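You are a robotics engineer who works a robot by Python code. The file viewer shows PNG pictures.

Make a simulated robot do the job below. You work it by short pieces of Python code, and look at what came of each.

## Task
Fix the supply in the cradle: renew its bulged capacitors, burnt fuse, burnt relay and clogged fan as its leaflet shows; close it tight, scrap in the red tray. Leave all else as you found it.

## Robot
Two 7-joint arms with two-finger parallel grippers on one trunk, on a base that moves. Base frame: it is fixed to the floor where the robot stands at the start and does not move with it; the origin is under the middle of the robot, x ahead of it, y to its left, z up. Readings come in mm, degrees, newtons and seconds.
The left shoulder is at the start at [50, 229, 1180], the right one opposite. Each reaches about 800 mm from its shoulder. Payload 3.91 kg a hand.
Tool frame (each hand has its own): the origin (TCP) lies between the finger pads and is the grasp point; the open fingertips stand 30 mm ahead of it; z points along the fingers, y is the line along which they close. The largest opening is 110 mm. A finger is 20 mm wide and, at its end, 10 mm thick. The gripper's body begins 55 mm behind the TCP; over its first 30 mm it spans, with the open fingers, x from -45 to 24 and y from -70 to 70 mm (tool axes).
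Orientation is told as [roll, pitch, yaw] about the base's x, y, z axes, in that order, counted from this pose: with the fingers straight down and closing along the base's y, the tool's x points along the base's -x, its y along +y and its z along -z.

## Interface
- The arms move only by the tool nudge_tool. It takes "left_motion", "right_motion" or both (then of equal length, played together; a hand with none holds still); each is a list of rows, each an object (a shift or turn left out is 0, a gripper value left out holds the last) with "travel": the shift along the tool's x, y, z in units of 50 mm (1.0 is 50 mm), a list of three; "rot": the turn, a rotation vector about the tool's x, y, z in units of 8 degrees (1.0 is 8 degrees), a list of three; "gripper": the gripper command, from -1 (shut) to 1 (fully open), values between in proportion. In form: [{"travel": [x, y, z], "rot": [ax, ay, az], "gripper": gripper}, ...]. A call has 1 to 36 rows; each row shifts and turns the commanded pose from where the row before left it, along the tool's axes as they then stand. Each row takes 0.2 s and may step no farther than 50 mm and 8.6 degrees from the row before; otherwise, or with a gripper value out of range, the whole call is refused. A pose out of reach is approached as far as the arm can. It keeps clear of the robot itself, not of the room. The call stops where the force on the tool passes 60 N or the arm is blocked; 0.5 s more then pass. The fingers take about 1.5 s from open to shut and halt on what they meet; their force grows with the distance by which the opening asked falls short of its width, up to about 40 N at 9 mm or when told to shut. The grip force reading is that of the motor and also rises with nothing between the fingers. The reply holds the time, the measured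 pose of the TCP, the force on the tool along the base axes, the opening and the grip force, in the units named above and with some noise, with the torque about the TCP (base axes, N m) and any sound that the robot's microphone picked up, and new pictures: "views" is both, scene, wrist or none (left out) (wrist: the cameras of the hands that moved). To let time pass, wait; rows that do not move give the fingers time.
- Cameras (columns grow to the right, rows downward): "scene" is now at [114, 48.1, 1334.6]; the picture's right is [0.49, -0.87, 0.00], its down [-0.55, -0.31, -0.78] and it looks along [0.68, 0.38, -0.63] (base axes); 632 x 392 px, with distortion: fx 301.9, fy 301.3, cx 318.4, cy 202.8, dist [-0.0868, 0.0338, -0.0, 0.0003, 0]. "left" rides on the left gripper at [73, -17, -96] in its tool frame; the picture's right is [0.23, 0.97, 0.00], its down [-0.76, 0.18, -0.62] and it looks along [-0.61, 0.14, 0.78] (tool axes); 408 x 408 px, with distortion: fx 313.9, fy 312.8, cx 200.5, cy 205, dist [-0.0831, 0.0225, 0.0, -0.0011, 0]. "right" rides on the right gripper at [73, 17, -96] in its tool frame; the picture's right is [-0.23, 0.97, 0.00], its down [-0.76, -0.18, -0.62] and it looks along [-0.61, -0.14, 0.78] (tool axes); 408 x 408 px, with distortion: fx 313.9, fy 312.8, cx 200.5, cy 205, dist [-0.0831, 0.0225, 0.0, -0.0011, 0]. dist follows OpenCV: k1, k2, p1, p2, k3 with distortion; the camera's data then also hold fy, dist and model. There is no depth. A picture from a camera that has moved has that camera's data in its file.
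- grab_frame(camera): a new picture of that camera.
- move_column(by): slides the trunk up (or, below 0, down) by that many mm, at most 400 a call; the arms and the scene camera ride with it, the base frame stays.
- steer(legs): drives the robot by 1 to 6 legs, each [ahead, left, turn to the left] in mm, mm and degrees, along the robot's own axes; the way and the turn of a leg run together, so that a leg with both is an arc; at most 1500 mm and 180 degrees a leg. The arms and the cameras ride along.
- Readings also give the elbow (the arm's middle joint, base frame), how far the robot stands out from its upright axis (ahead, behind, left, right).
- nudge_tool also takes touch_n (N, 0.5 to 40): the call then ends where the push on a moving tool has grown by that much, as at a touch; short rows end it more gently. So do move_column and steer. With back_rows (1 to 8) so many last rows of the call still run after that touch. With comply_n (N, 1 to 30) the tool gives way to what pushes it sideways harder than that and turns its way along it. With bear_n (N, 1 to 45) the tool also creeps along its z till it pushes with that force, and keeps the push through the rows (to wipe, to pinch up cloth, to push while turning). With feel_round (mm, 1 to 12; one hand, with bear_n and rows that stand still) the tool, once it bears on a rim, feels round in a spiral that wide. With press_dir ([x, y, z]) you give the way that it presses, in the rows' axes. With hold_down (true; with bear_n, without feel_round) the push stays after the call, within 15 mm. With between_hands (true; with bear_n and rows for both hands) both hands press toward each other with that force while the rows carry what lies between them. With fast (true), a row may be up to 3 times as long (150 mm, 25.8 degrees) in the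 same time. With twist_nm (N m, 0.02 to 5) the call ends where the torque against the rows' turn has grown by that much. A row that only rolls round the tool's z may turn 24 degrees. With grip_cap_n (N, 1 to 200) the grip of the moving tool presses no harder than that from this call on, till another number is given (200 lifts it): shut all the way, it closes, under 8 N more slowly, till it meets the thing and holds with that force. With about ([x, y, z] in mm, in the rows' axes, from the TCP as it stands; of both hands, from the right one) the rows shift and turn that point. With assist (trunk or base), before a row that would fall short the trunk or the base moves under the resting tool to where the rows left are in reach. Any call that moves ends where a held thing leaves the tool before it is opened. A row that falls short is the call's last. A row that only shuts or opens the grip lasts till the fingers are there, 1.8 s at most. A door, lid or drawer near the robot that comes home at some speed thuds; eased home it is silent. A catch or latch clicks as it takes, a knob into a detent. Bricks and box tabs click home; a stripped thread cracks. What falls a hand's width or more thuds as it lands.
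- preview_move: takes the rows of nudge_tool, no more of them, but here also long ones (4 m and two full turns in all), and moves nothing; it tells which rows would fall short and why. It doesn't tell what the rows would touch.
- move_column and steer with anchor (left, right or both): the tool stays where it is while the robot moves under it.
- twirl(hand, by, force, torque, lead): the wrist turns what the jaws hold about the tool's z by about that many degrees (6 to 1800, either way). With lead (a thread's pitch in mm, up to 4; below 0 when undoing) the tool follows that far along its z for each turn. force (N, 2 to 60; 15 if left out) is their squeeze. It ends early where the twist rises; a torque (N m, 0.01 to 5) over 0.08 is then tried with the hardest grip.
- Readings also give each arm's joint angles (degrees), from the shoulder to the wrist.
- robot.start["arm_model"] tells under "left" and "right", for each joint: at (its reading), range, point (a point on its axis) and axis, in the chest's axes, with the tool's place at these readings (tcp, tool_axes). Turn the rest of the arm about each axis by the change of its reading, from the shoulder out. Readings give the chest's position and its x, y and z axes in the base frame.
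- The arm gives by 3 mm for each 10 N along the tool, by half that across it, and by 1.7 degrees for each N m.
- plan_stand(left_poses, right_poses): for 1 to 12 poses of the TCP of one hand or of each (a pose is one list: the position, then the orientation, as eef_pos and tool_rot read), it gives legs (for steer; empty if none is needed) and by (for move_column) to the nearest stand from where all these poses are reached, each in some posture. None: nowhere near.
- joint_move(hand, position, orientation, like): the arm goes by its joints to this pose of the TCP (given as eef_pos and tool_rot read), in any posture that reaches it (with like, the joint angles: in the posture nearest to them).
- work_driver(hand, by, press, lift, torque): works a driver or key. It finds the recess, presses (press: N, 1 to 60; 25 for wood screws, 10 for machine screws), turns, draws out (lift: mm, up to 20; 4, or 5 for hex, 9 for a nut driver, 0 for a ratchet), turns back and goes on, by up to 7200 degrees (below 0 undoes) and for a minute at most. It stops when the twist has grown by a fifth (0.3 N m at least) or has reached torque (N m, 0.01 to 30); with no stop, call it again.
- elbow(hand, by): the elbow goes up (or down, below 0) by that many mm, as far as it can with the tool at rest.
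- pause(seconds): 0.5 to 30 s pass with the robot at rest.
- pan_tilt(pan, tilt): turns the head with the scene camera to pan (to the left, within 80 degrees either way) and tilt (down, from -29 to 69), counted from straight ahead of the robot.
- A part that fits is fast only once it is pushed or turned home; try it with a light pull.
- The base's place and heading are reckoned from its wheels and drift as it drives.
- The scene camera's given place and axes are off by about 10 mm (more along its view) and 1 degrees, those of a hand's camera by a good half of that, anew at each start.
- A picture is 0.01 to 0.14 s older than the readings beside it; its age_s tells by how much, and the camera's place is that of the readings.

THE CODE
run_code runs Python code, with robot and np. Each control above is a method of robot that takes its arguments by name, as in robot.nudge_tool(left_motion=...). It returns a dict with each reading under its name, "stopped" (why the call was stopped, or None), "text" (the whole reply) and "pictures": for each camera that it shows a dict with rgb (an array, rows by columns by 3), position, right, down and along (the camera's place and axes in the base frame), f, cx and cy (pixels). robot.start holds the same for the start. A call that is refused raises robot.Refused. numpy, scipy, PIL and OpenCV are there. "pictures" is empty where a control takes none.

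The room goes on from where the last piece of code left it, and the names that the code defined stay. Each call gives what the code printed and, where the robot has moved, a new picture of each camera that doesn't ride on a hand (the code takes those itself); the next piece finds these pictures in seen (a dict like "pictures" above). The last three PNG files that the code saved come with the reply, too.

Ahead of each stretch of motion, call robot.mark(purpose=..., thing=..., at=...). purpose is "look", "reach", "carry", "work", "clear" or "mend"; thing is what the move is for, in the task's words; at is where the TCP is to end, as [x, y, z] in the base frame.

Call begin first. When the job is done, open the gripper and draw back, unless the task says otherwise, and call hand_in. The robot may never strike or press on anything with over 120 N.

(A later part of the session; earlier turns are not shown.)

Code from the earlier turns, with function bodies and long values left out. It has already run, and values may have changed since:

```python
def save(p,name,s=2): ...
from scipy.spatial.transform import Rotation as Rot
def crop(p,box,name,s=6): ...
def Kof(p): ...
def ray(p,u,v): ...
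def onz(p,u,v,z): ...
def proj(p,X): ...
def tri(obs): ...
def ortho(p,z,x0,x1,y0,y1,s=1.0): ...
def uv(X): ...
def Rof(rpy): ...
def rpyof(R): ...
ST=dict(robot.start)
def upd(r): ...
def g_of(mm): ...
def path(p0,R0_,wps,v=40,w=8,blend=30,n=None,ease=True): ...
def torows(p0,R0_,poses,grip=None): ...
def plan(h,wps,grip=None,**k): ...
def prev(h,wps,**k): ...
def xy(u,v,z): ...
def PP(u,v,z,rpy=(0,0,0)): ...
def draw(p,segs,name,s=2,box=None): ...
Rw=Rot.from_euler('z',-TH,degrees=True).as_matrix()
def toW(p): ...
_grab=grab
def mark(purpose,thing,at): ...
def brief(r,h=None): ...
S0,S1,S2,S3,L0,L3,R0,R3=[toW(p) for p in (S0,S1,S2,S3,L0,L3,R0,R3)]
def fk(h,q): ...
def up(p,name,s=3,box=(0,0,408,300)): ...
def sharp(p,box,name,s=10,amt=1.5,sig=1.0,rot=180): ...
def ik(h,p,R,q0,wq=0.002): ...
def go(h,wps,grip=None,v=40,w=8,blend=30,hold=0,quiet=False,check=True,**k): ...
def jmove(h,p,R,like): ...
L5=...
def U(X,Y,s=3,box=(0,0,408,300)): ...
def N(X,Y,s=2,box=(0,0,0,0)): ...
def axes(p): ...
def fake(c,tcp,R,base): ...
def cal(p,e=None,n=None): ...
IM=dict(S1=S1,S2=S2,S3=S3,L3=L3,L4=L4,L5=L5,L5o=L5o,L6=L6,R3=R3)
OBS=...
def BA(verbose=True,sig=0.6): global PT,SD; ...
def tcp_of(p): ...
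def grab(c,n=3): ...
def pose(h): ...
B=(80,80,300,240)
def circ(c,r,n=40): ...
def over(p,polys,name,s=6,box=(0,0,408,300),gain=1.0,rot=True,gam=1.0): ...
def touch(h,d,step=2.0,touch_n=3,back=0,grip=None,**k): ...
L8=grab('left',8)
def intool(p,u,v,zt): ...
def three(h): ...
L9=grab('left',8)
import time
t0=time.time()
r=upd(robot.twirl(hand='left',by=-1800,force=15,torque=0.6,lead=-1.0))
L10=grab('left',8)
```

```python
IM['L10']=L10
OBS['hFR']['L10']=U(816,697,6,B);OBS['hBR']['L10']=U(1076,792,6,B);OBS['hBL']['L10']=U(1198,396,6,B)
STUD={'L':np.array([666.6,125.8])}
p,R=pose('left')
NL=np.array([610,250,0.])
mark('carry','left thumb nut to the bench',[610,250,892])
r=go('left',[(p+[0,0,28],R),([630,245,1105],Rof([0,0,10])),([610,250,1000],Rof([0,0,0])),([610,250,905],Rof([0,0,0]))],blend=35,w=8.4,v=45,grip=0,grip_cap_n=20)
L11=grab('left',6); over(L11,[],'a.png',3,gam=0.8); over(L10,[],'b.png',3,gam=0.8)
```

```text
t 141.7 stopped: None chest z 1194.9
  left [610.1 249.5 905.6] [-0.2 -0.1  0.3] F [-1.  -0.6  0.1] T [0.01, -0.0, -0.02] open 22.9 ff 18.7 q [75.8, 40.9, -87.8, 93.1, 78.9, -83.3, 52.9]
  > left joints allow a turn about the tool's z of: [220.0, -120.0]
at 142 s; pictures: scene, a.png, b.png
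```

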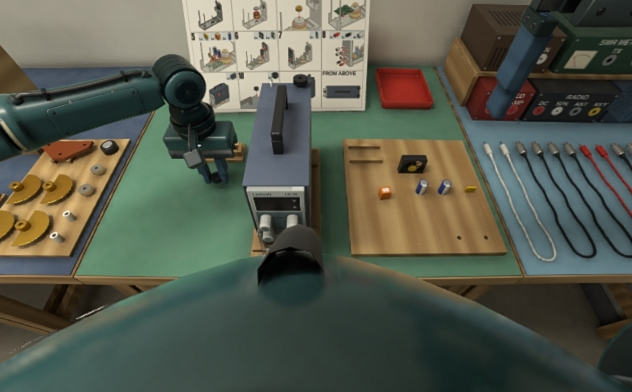

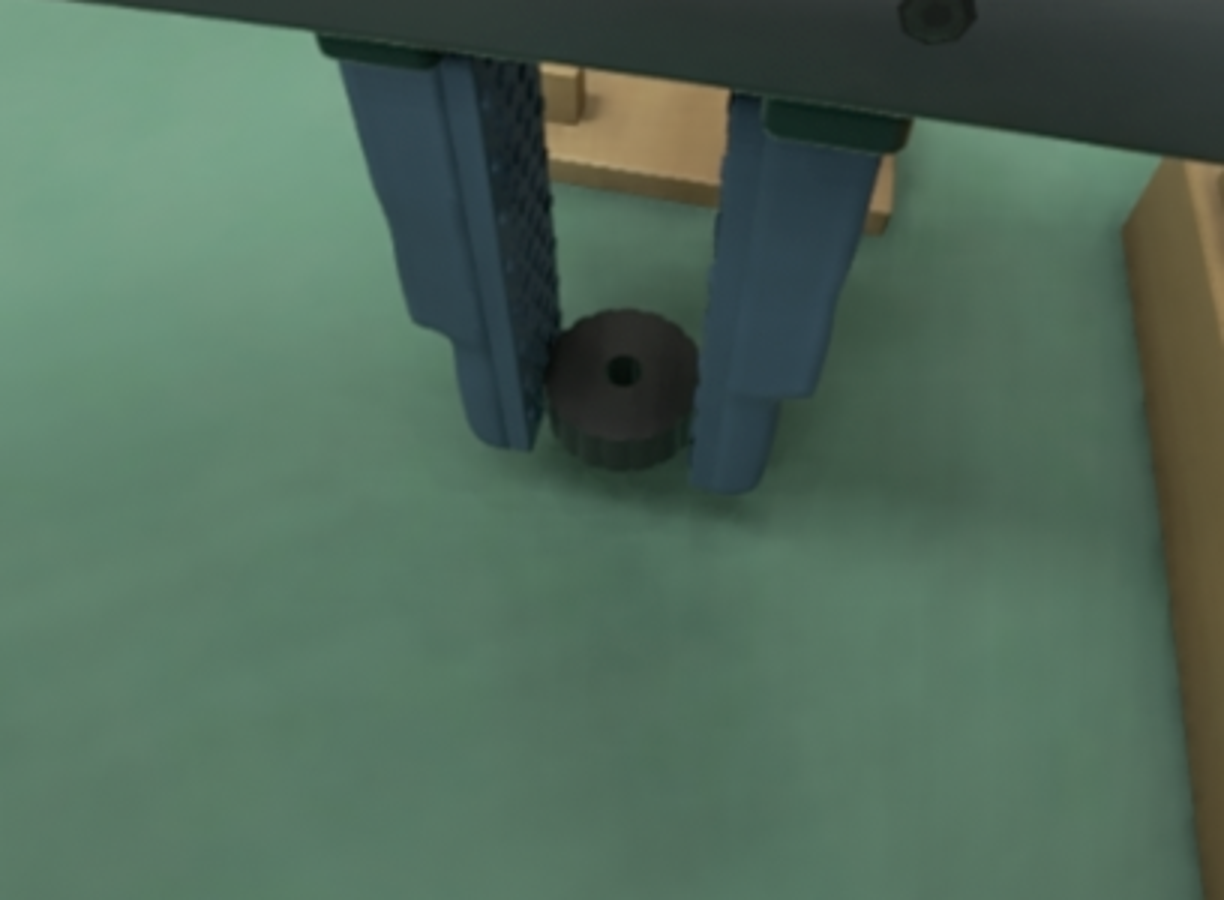

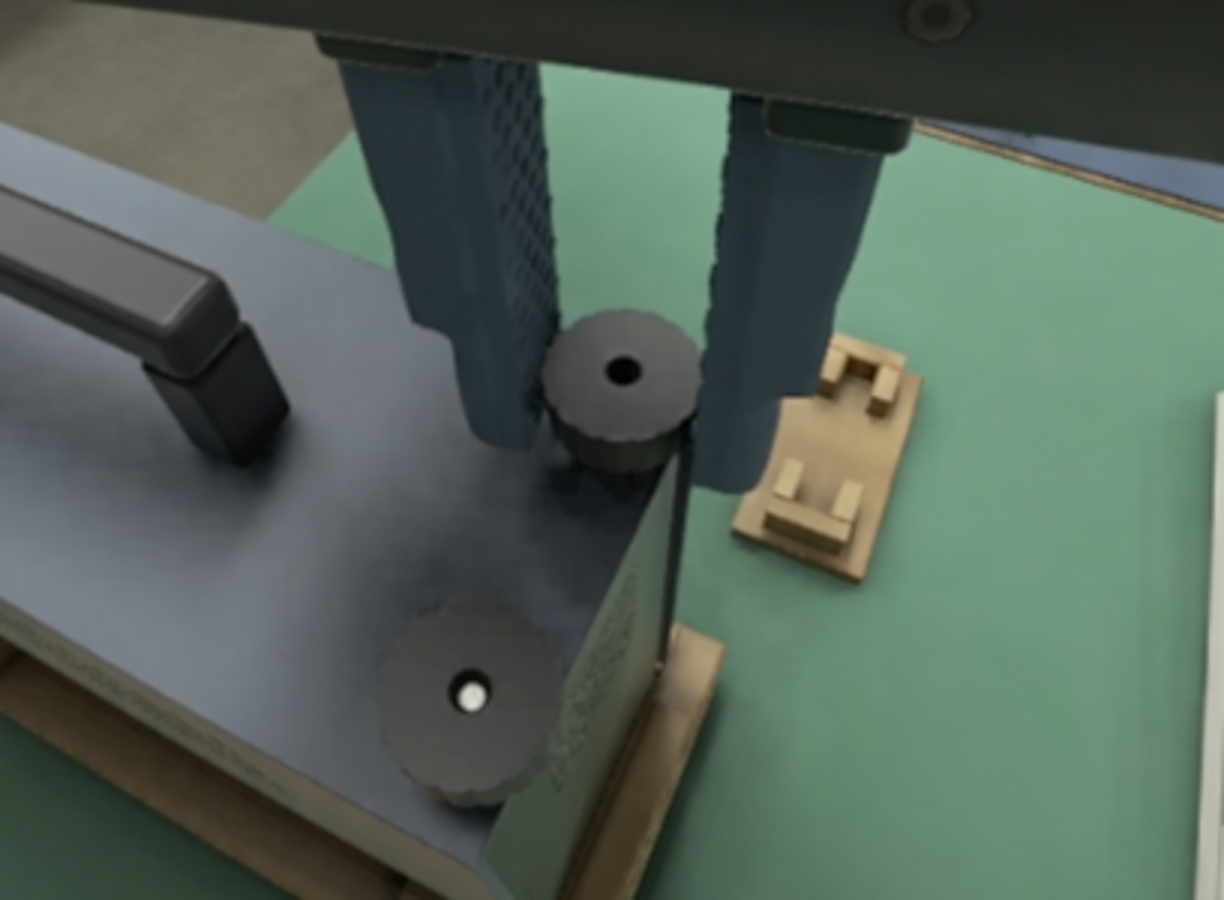

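```python
r=touch('left',[0,0,-22],step=2.5,touch_n=3)
NLp=three('left');print(NLp)
IM['L11']=L11
OBS['nutR']['L10']=U(470,691);OBS['hFR']['L11']=U(888,214)
OBS['crBL']=dict(L10=U(676,624),L6=U(1046,551),L11=U(1183,160))
del OBS['crBL']['L11']
BA(True)
for k in ('nutL','nutR','covBL','hFR'): print(k,PT[k],SD[k])
```

```text
t 143.8 stopped: stopped in row 8 (left hand): the force on the tool changed by as much as was asked; the commanded pose now lies on the row's line, as far along as the tool got chest z 1194.8
  left [612.1 248.8 890.2] [-0.1 -0.   0.4] F [ 0.2 -0.4  0.5] T [-0.02, -0.02, 0.01] open 22.9 ff 18.8 q [74.2, 40.4, -88.2, 92.0, 77.7, -81.9, 52.6]
  > left joints allow a turn about the tool's z of: [220.0, -120.0]
  > stopped in row 8 (left hand): the force on the tool changed by as much as was asked; the commanded pose now lies on the row's line, as far along as the tool got
[[611.5 249.7 891.1]
 [612.1 248.8 890.2]
 [611.8 250.3 891.8]]
scene [6.39, 6.53, -17.24, -0.03, 0.58, 0.27] [2.21, 2.92, 2.28, 0.28, 0.22, 0.22]
left [0.4, -1.99, -2.37, -0.91, -0.11, 0.2] [0.45, 0.58, 1.11, 0.16, 0.14, 0.14]
right [-2.79, 1.3, -0.86, -0.09, -0.48, 0.16] [3.14, 3.02, 2.88, 0.34, 0.37, 0.36]
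S1 {} [2.03, -0.7, 0.23, -0.02, 0.09, 0.12]
S2 {} [-1.49, 1.91, -0.0, 0.09, 0.23, 0.11]
S3 {} [0.02, 0.01, -0.09, -0.01, -0.04, -0.03]
L3 {} [-0.08, 0.19, -0.0, -0.11, -0.04, -0.02]
L4 {} [0.11, -0.16, 0.0, 0.05, 0.02, 0.04]
L5 {} [0.18, 0.87, 0.21, -0.04, 0.1, -0.08]
L5o {} [-0.07, 0.27, -0.13, -0.07, -0.0, -0.04]
L6 {'crBL': [-1.1, -8.0]} [-0.25, 0.01, -0.13, 0.0, -0.19, 0.01]
R3 {} [-0.04, 0.02, -0.01, -0.0, -0.03, 0.01]
L7 {} [0.44, -0.49, -0.09, 0.04, 0.1, 0.03]
L8 {} [-0.12, -0.43, -0.08, 0.0, 0.01, 0.06]
L10 {'crBL': [-2.6, 0.4]} [-0.21, -0.21, 0.07, 0.09, -0.02, -0.01]
L11 {} [-0.09, -0.14, -0.01, 0.03, -0.02, 0.01]
finger L5 [10, 25.25, 30] [-1. -1.]
finger L5 [-10, 25.25, 30] [-1.3  2.1]
finger L5 [10, -25.25, 30] [2.6 0.1]
finger L7 [10, 17.8, 30] [-0.6 -0.4]
finger L7 [-10, 17.8, 30] [-0.9  0.7]
finger L7 [10, -17.8, 30] [2.5 0.3]
nutL [ 666.8  125.7 1064.5] [0.8 0.4 1.4]
nutR [ 667.    77.9 1063.8] [0.5 0.5 1. ]
covBL [ 674.5  142.2 1050.3] [1.7 0.7 2.9]
hFR [674.8 208.6 864.4] [0.8 0.6 1.4]
at 144 s; pictures: scene
```

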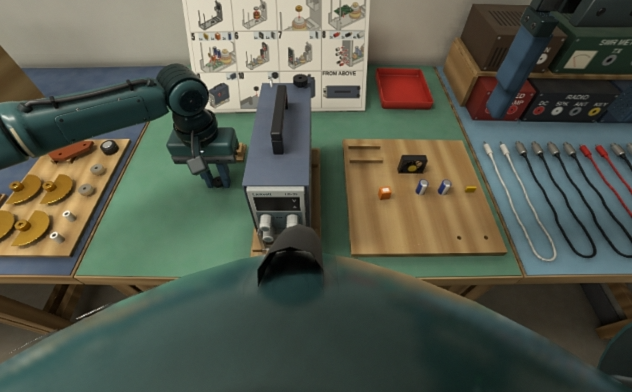

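```python
del OBS['crBL']
def grip(h,mm,**k):
    r=upd(robot.nudge_tool(**{h+'_motion':[dict(gripper=g_of(mm))]},**k));return r
def gogrip(h,mm,wps,v=40,w=8,blend=30,hold=0,then=None,**k):
    rows=[dict(gripper=g_of(mm))]+plan(h,wps,then,v=v,w=w,blend=blend)+[{'travel':[0,0,0]}]*hold
    t=robot.preview_move(**{h+'_motion':rows})['text']
    if 'every row is in reach' not in t: raise RuntimeError(t)
    r=upd(robot.nudge_tool(**{h+'_motion':rows},**k));brief(r,h);return r
def mean3(h): return three(h).mean(0)
NUT={'L':NLp.mean(0)}
I0=Rof([0,0,0])
mark('clear','left thumb nut',[611,250,930])
grip('left',35)
mark('reach','right thumb nut of the cover',[667,78,1084])
r=go('left',[([612,250,1000],I0),([625,225,1125],I0),([667,78,1125],I0),([667,78,1101],I0)],blend=45,v=45)
L12=grab('left',8);m=PT['nutR']; over(L12,[circ(m,11.8),[m]],'a.png',6,B,gam=0.6);print(three('left'))
```

```text
t 146.9 stopped: None chest z 1185.8
  left [ 665.8   79.3 1102.2] [-0.  -0.1 -0.2] F [ 0.5 -0.8 -0.8] T [-0.0, -0.01, -0.01] open 34.9 ff 0.0 q [98.9, 7.5, -83.7, 61.4, 94.4, -100.7, 54.6]
  > left joints allow a turn about the tool's z of: [220.0, -120.0]
[[ 666.1   78.3 1103.4]
 [ 665.8   79.3 1102.2]
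 [ 665.2   79.5 1103.2]]
at 147 s; pictures: scene, a.png
```

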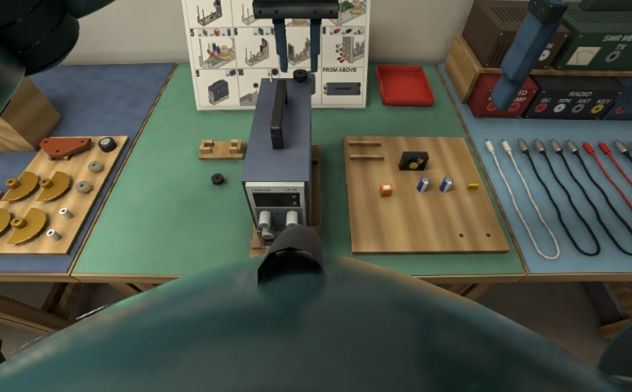

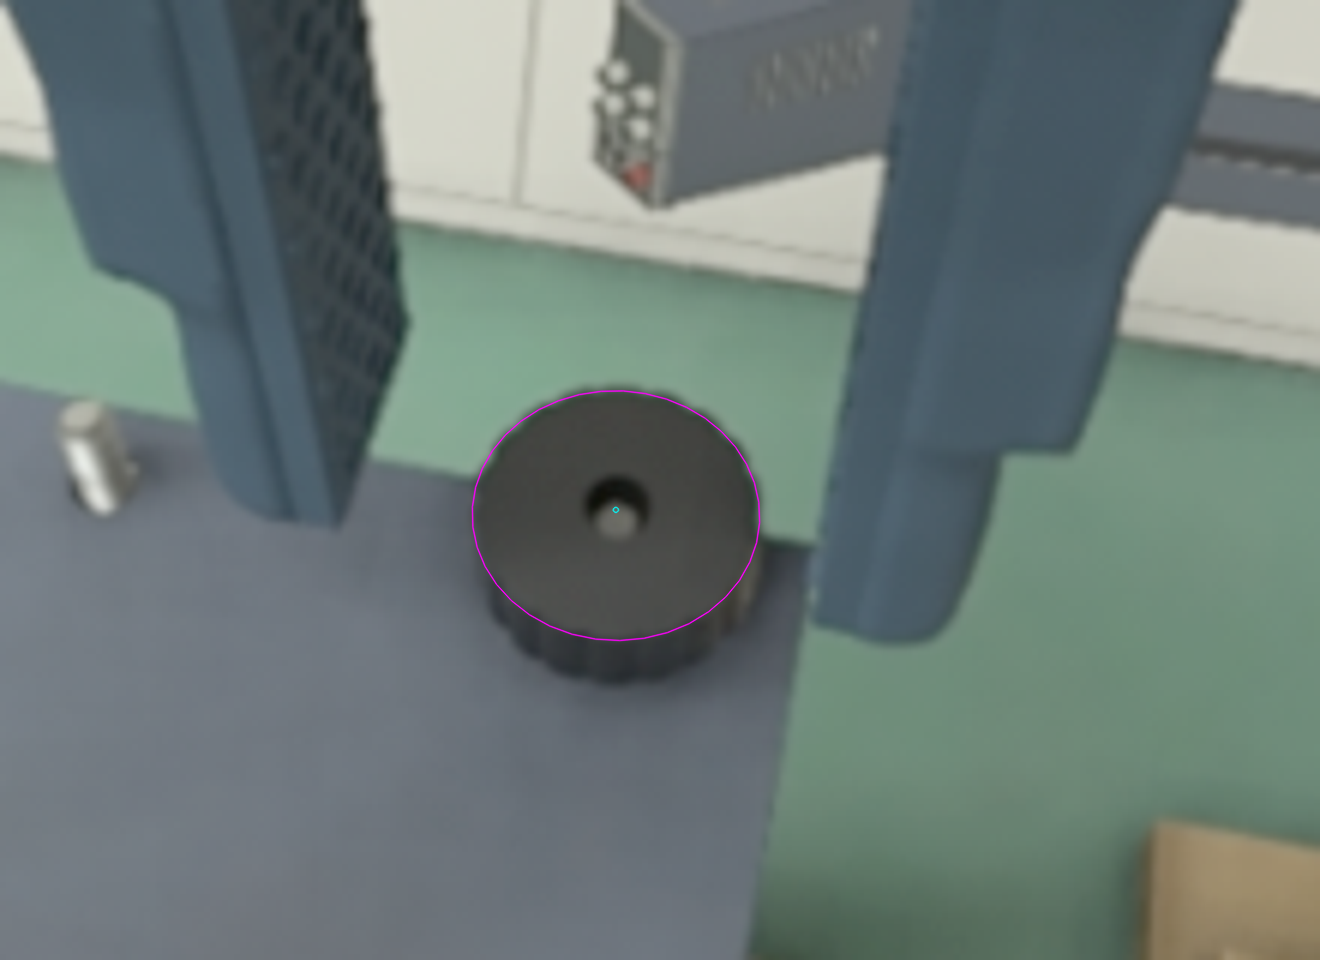

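```python
IM['L12']=L12;OBS['nutR']['L12']=U(616,506,6,B)
r=go('left',[([667,77.9,1082.8],I0)],v=10)
L13=grab('left',4);print(three('left'))
mark('work','right thumb nut: undo',[667,78,1091])
r=upd(robot.twirl(hand='left',by=-1800,force=20,torque=0.6,lead=-1.0)); brief(r,'left'); print(three('left'))
L14=grab('left',8); over(L14,[],'a.png',3,gam=0.7); over(L13,[],'b.png',6,B,gam=0.6)
```

```text
t 147.9 stopped: None chest z 1185.8
  left [ 665.3   76.6 1081.8] [-0.1  0.1 -0.3] F [-0.4  0.7 -0.4] T [0.04, -0.01, 0.01] open 34.9 ff 0.0 q [96.9, 7.8, -84.3, 62.6, 93.1, -98.9, 55.1]
  > left joints allow a turn about the tool's z of: [220.0, -120.0]
[[ 666.7   78.2 1082.9]
 [ 665.3   76.6 1081.8]
 [ 665.8   77.6 1083.1]]
t 216.6 stopped: None chest z 1180.8
  left [ 667.2   78.4 1084.7] [  0.6   0.4 100.5] F [-0.   0.3  0.2] T [0.01, -0.03, -0.02] open 37.1 ff 0.0 q [83.0, 2.3, -55.9, 61.4, 66.5, -115.2, 152.3]
  > left_mean force: [-0.03, -0.14, 0.02]
  > right_mean force: [-0.01, -0.03, 0.03]
  > fingers rolled: -1000.0
  > strokes: 7
[[ 667.8   78.3 1084.3]
 [ 667.2   78.4 1084.7]
 [ 668.2   79.  1084.7]]
at 217 s; pictures: scene, a.png, b.png
```

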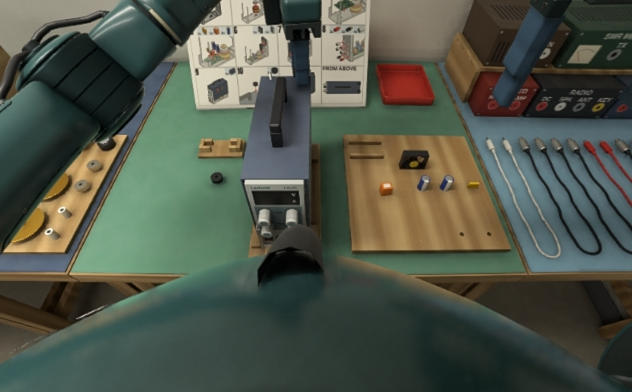

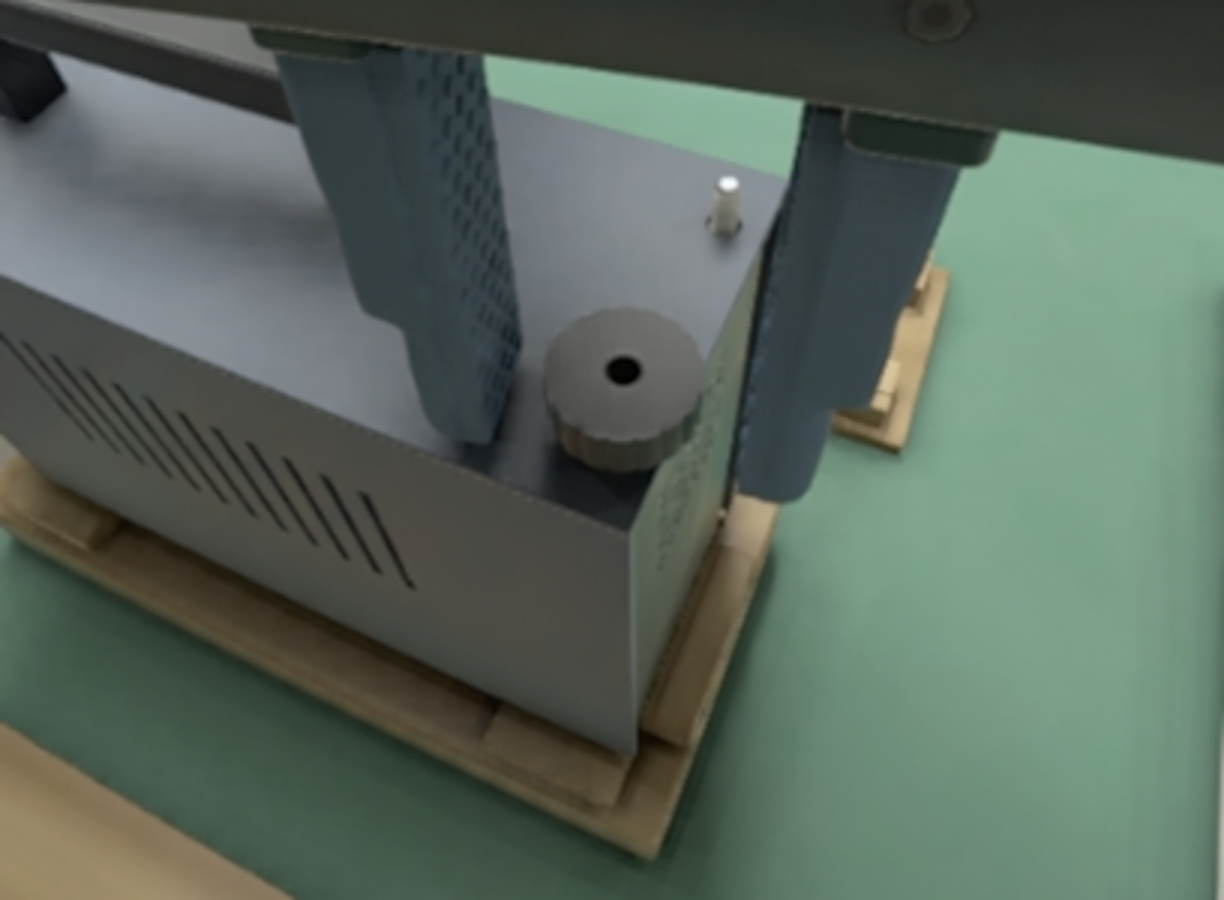

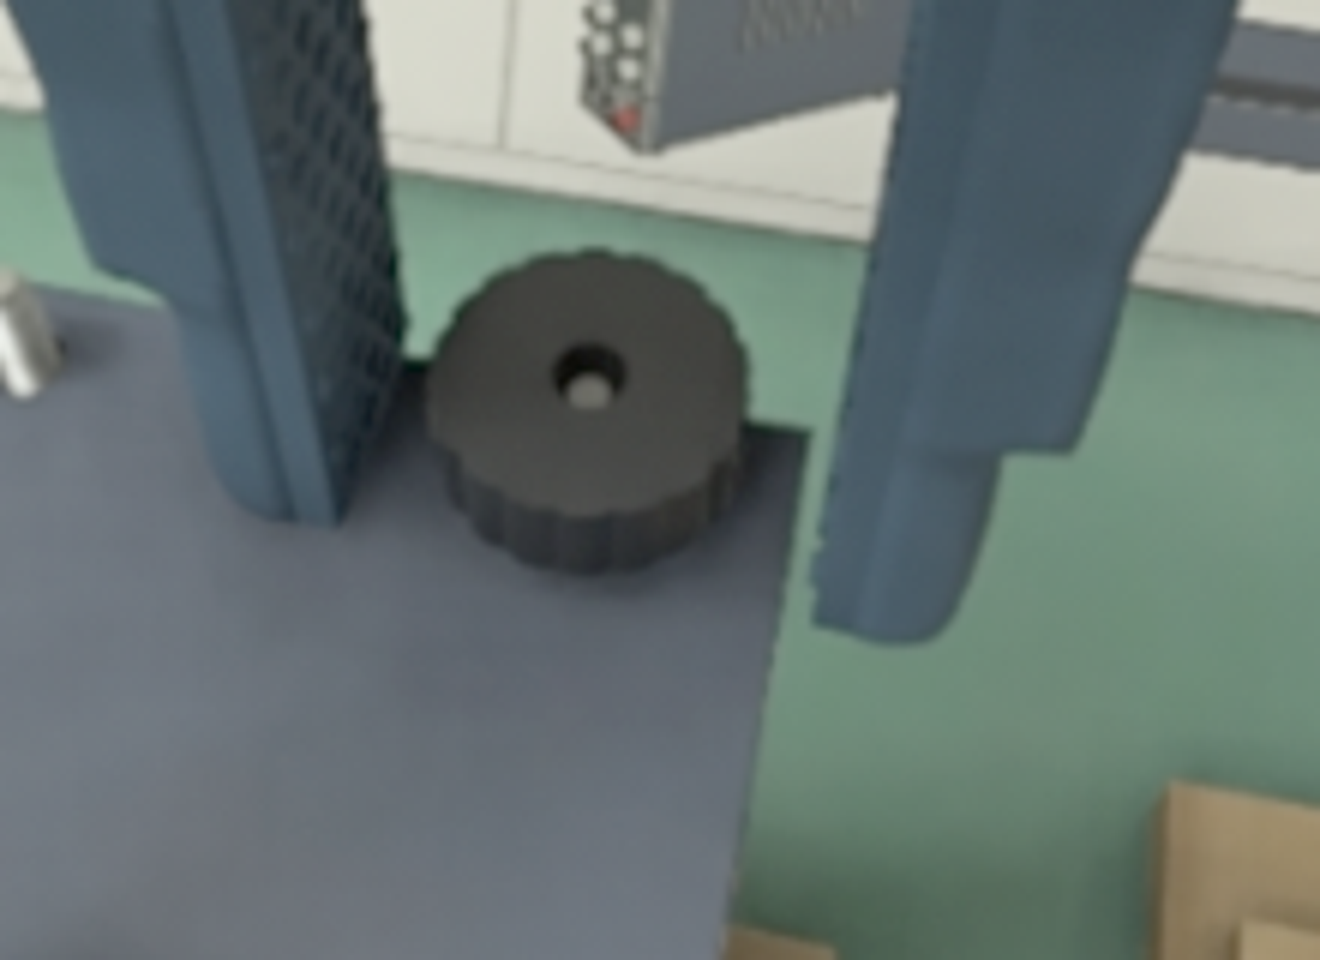

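```python
r=upd(robot.twirl(hand='left',by=-1000,force=15,torque=0.6,lead=-1.0)); brief(r,'left'); print(three('left'))
L15=grab('left',8); over(L15,[],'a.png',3,gam=0.7)
```

```text
t 260.2 stopped: it has come off its thread and is still held chest z 1179.1
  left [ 666.6   78.6 1090.2] [  0.4   0.3 100.9] F [-0.1 -0.6 -0.5] T [-0.01, -0.03, -0.01] open 23.4 ff 12.0 q [86.1, 3.6, -60.4, 61.4, 71.7, -113.3, 153.9]
  > fingers rolled: -540.0
  > strokes: 4
  > stopped: it has come off its thread and is still held
[[ 667.    78.5 1090.9]
 [ 666.6   78.6 1090.2]
 [ 666.5   80.6 1091. ]]
at 260 s; pictures: scene, a.png
```

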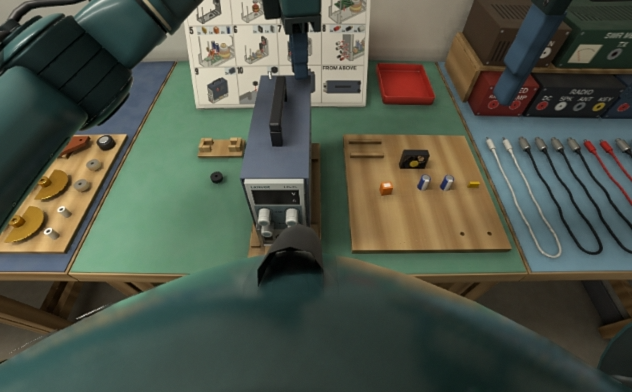

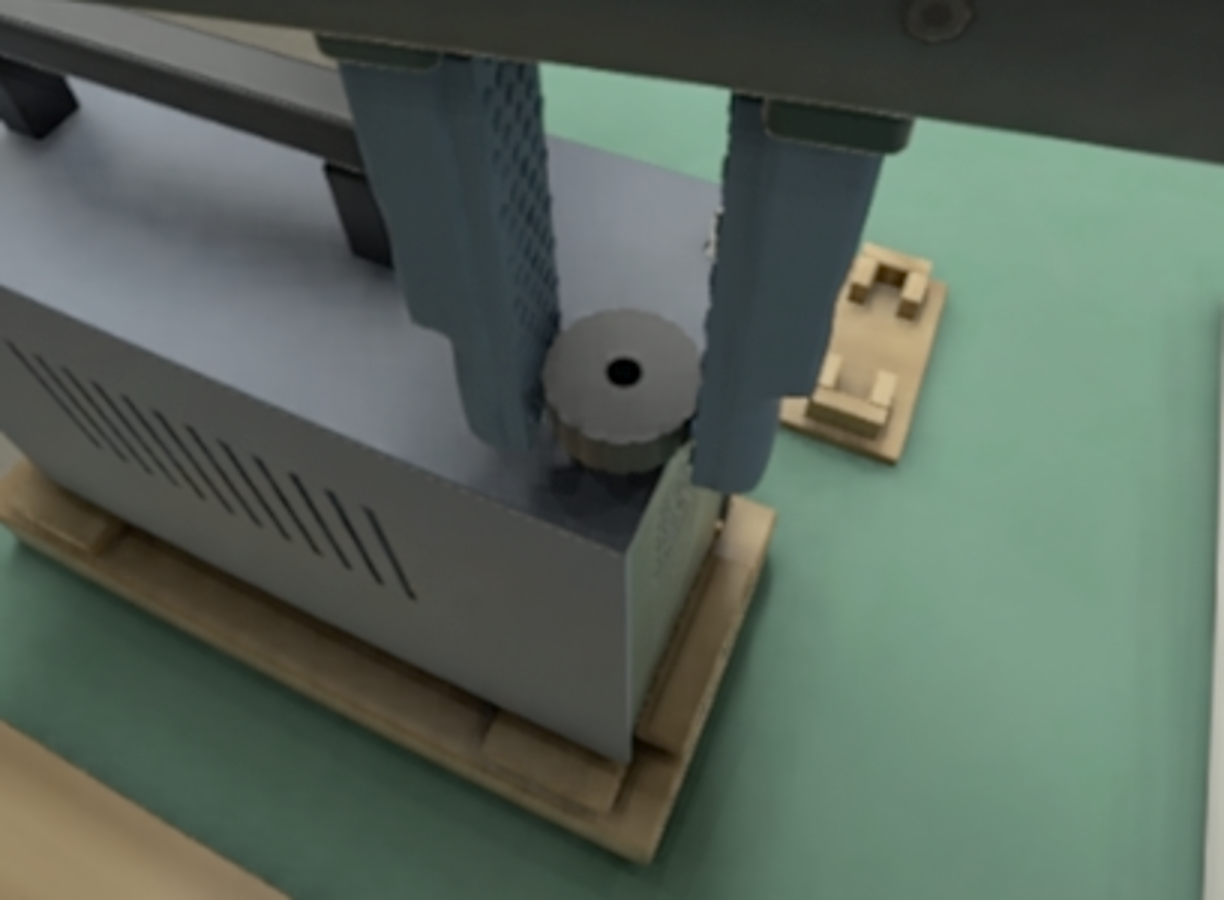

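```python
STUD['R']=np.array([666.9,78.3])
p,R=pose('left')
mark('carry','right thumb nut to the bench',[570,250,891])
r=go('left',[(p+[0,0,32],R),([620,245,1118],Rof([0,0,10])),([570,250,1000],I0),([570,250,900],I0)],blend=35,w=8.4,v=45,grip=0,grip_cap_n=20)
r=touch('left',[0,0,-14],step=2.0,touch_n=3)
NUT['R']=mean3('left');print(NUT)
# handle and cover geometry from the pictures so far
IM['L14']=L14;IM['L15']=L15
OBS['covBR']=dict(L14=U(630,531),L15=U(625,551),L12=U(812,548,6,B))
OBS['studL']=dict(L14=U(727,184),L12=U(81,416,6,B))
OBS['hBR']['L15']=U(897,457);OBS['hBL']['L15']=U(948,285);OBS['hBL']['L14']=U(950,272);OBS['hBR']['L14']=U(901,448)
OBS['covBRlow']=dict(L14=U(636,755),L15=U(631,763))
del OBS['covBRlow']
OBS['covFL']=dict(S3=N(481,356),S1=N(538,402),S2=N(205,294))
OBS['covFR']=dict(S3=N(616,356),S1=N(640,413),S2=N(325,268))
BA(False)
for k in ('nutL','nutR','covBL','covBR','covFL','covFR','studL'): print(k,PT[k],SD[k])
print('handle rear foot',onz(cal(L10),*U(243,465),1050),onz(cal(L10),*U(290,408),1050),'front foot',onz(cal(L15),*U(38,138),1050),onz(cal(L15),*U(79,107),1050),onz(cal(S3),*N(543,291),1050),onz(cal(S3),*N(564,291),1050))
for z in (1070,1075,1080): print(z,onz(cal(L10),*U(166,326),z),onz(cal(L10),*U(212,278),z),onz(cal(L5),*U(740,838),z),onz(cal(L5),*U(810,848),z))
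print('cover low corner',[onz(cal(L14),*U(636,755),z) for z in (885,890,895,900)])
```

```text
t 264.1 stopped: None chest z 1178.5
  left [570.3 250.  901. ] [ 0.1 -0.1 -0.1] F [-0.1 -0.3 -0.7] T [0.0, 0.01, 0.0] open 23.2 ff 19.1 q [78.5, 45.6, -91.1, 103.9, 79.8, -82.9, 59.0]
  > left joints allow a turn about the tool's z of: [230.0, -110.0]
t 265.9 stopped: stopped in row 7 (left hand): the force on the tool changed by as much as was asked; the commanded pose now lies on the row's line, as far along as the tool got chest z 1178.5
  left [571.6 249.4 890.9] [ 0.1 -0.   0.1] F [-0.3 -0.4  0.3] T [0.01, 0.01, -0.02] open 23.2 ff 18.4 q [77.5, 45.2, -91.5, 103.3, 78.8, -82.0, 59.0]
  > left joints allow a turn about the tool's z of: [230.0, -110.0]
  > stopped in row 7 (left hand): the force on the tool changed by as much as was asked; the commanded pose now lies on the row's line, as far along as the tool got
{'L': array([611.8, 249.6, 891. ]), 'R': array([571.5, 250. , 891.3])}
scene [6.39, 5.35, -17.48, -0.16, 0.58, 0.23] [2.05, 2.77, 2.23, 0.27, 0.21, 0.21]
left [0.28, -1.89, -2.21, -0.86, -0.04, 0.18] [0.4, 0.56, 1.0, 0.14, 0.12, 0.13]
right [-2.63, 1.46, -0.94, -0.06, -0.48, 0.16] [3.11, 3.02, 2.86, 0.34, 0.37, 0.36]
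nutL [ 666.7  125.7 1064.7] [0.8 0.4 1.4]
nutR [ 666.9   78.  1064.1] [0.4 0.4 0.9]
covBL [ 674.5  142.2 1050.3] [1.6 0.7 2.9]
covBR [ 674.7   61.8 1050.1] [0.4 0.4 1.1]
covFL [ 453.9  142.1 1049.7] [3.9 2.  3.8]
covFR [ 452.1   62.  1051.2] [3.7 1.2 3.6]
studL [ 666.8  125.6 1061.4] [0.5 0.6 1.1]
handle rear foot [ 611.2   96.2 1050. ] [ 611.5  108.6 1050. ] front foot [ 514.2   96.3 1050. ] [ 515.2  108.3 1050. ] [ 508.9  109.7 1050. ] [ 508.7   96.1 1050. ]
1070 [ 596.8  104.5 1070. ] [ 597.   115.5 1070. ] [ 612.1  106.  1070. ] [ 613.1   94.5 1070. ]
1075 [ 601.2  102.3 1075. ] [ 601.3  112.8 1075. ] [ 611.3  106.4 1075. ] [ 612.2   95.2 1075. ]
1080 [ 605.5  100.1 1080. ] [ 605.7  110.1 1080. ] [ 610.4  106.8 1080. ] [ 611.4   95.9 1080. ]
cover low corner [array([674.5,  66. , 885. ]), array([674.9,  65. , 890. ]), array([675.3,  64. , 895. ]), array([675.7,  63. , 900. ])]
at 266 s; pictures: scene
```

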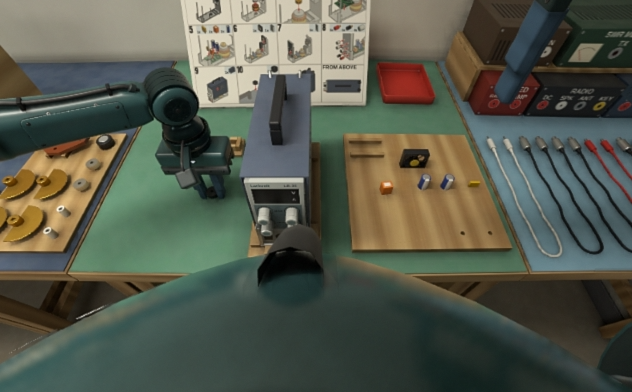

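```python
mark('clear','right thumb nut',[571,250,930])
grip('left',36)
mark('reach','cover (handle)',[562,102,1089])
r=go('left',[([571,250,1000],I0),([566,230,1140],I0),([562,102,1145],I0),([562,102,1122],I0)],blend=45,v=45)
L16=grab('left',8)
def rect(u0,u1,v0,v1,z): return np.array([[u0,v0,z],[u1,v0,z],[u1,v1,z],[u0,v1,z],[u0,v0,z]],float)
def dense(P,n=8): P=np.array(P,float);return np.concatenate([P[i]+np.linspace(0,1,n)[:,None]*(P[i+1]-P[i]) for i in range(len(P)-1)])
over(L16,[dense(rect(504,611,95.5,108.5,1085)),dense(rect(453,674.6,62,142,1050))],'a.png',3,gam=0.7);print(three('left'))
```

```text
t 269.0 stopped: None chest z 1175.5
  left [ 561.8  100.6 1121.5] [ 0.2 -0.   0. ] F [-0.3 -0.7 -0.1] T [-0.03, -0.01, 0.02] open 35.9 ff 0.1 q [106.5, 21.1, -86.3, 92.9, 105.9, -98.7, 73.6]
  > left joints allow a turn about the tool's z of: [240.0, -100.0]
[[ 560.1  102.3 1122.3]
 [ 561.8  100.6 1121.5]
 [ 561.2  102.3 1121.5]]
at 269 s; pictures: scene, a.png
```

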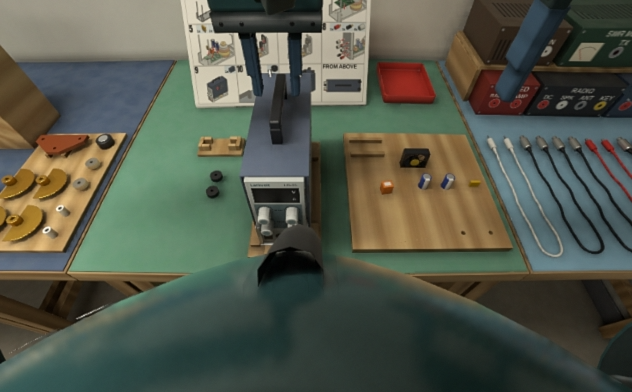

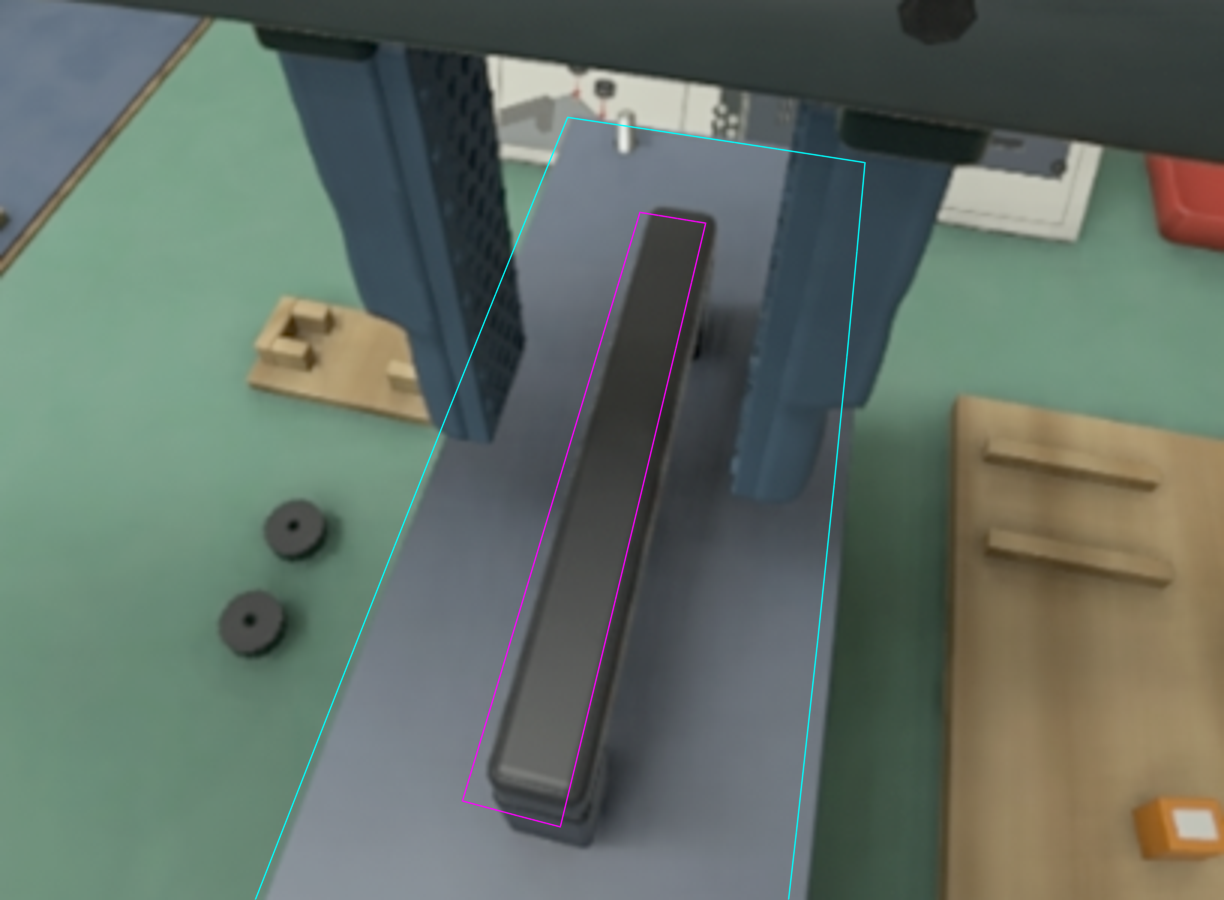

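```python
LOG=[]
FKB={'left':np.array([0,-0.9,-0.3]),'right':np.array([0,0.,0.])}
def fuse(h,p):
    t,R=tcp_of(p)
    a=Rw@np.array(ST[h+'_eef_pos']);f,Rf,_=fk(h,ST[h+'_joint angles'])
    Rm=Rot.from_matrix(np.array([R,Rw@Rof(ST[h+'_tool_rot']),Rf])).mean().as_matrix()
    return (t+a+f+FKB[h])/3,Rm
def grab(c,n=3):
    p=toW(_grab(c,n)); p['cam']=c
    if c!='scene':
        t,R=fuse(c,p);p=fake(c,t,R,p);p['open']=ST[c+'_opening']
    return p
mark('reach','cover (handle)',[562,102,1089])
r=go('left',[([562,102,1089],I0)],v=16)
r=grip('left',0,grip_cap_n=200);brief(r,'left')
COV0=pose('left');print(COV0[0],rpyof(COV0[1]))
L17=grab('left',6);over(L17,[dense(rect(504,611,95.5,108.5,1085)),dense(rect(453,674.6,62,142,1050))],'a.png',3,gam=0.7)
prev('left',[([562,102,1275],I0),([562,380,1275],I0),([562,380,1070],I0)],blend=20)
```

```text
t 270.1 stopped: None chest z 1175.5
  left [ 561.5  102.4 1089.4] [-0.4 -0.1 -0.4] F [-0.   0.6  0.6] T [-0.03, -0.0, 0.02] open 35.9 ff 0.1 q [103.2, 22.1, -87.7, 95.4, 102.9, -95.6, 73.8]
  > left joints allow a turn about the tool's z of: [240.0, -100.0]
t 270.9 stopped: None chest z 1175.5
  left [ 561.3  101.7 1089.9] [-0.4 -0.2 -0.2] F [-0.3 -1.3 -0.9] T [-0.05, 0.11, 0.14] open 13.6 ff 39.7 q [103.2, 22.1, -87.7, 95.4, 102.9, -95.6, 74.0]
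  > left_mean force: [0.14, -0.32, 0.24]
  > right_mean force: [-0.13, 0.22, 0.01]
  > left joints allow a turn about the tool's z of: [240.0, -100.0]
[ 561.3  101.7 1089.9] [-0.4 -0.2 -0.2]
every row is in reach
at 271 s; pictures: scene, a.png
```

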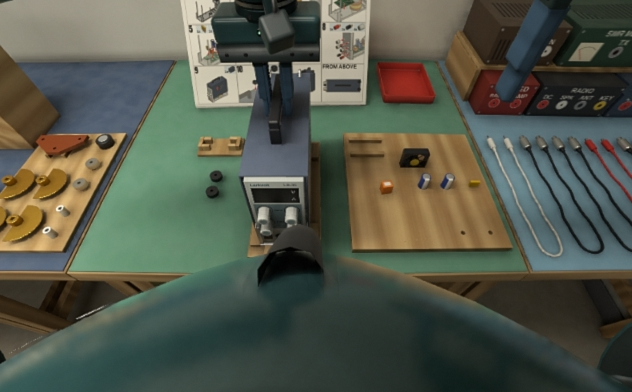

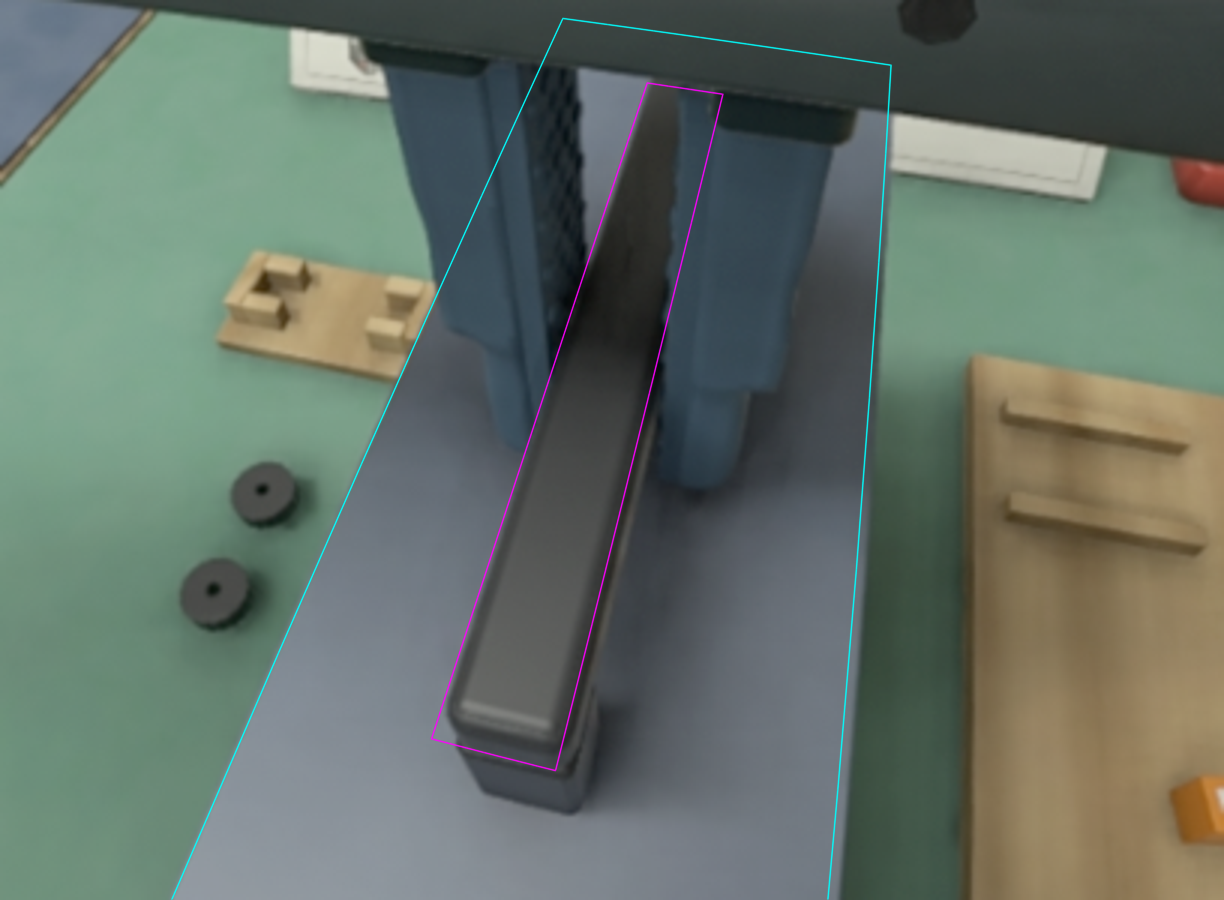

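```python
mark('carry','cover off the supply',[562,385,1050])
p,R=pose('left')
r=go('left',[(p+[0,0,186],R)],v=8,touch_n=18)
L18=grab('left',6);S4=grab('scene',6);over(L18,[],'a.png',3,gam=0.7);over(S4,[],'b.png',5,(180,0,400,270),gam=0.8)
```

```text
t 278.9 stopped: None chest z 1177.2
  left [ 561.7  104.4 1273.6] [-0.4 -0.1 -0.4] F [-0.9 -0.3 -3.5] T [0.02, 0.03, 0.0] open 13.6 ff 40.5 q [128.0, 15.0, -92.5, 72.9, 123.9, -106.7, 61.8]
  > left joints allow a turn about the tool's z of: [230.0, -130.0]
at 279 s; pictures: scene, a.png, b.png
```

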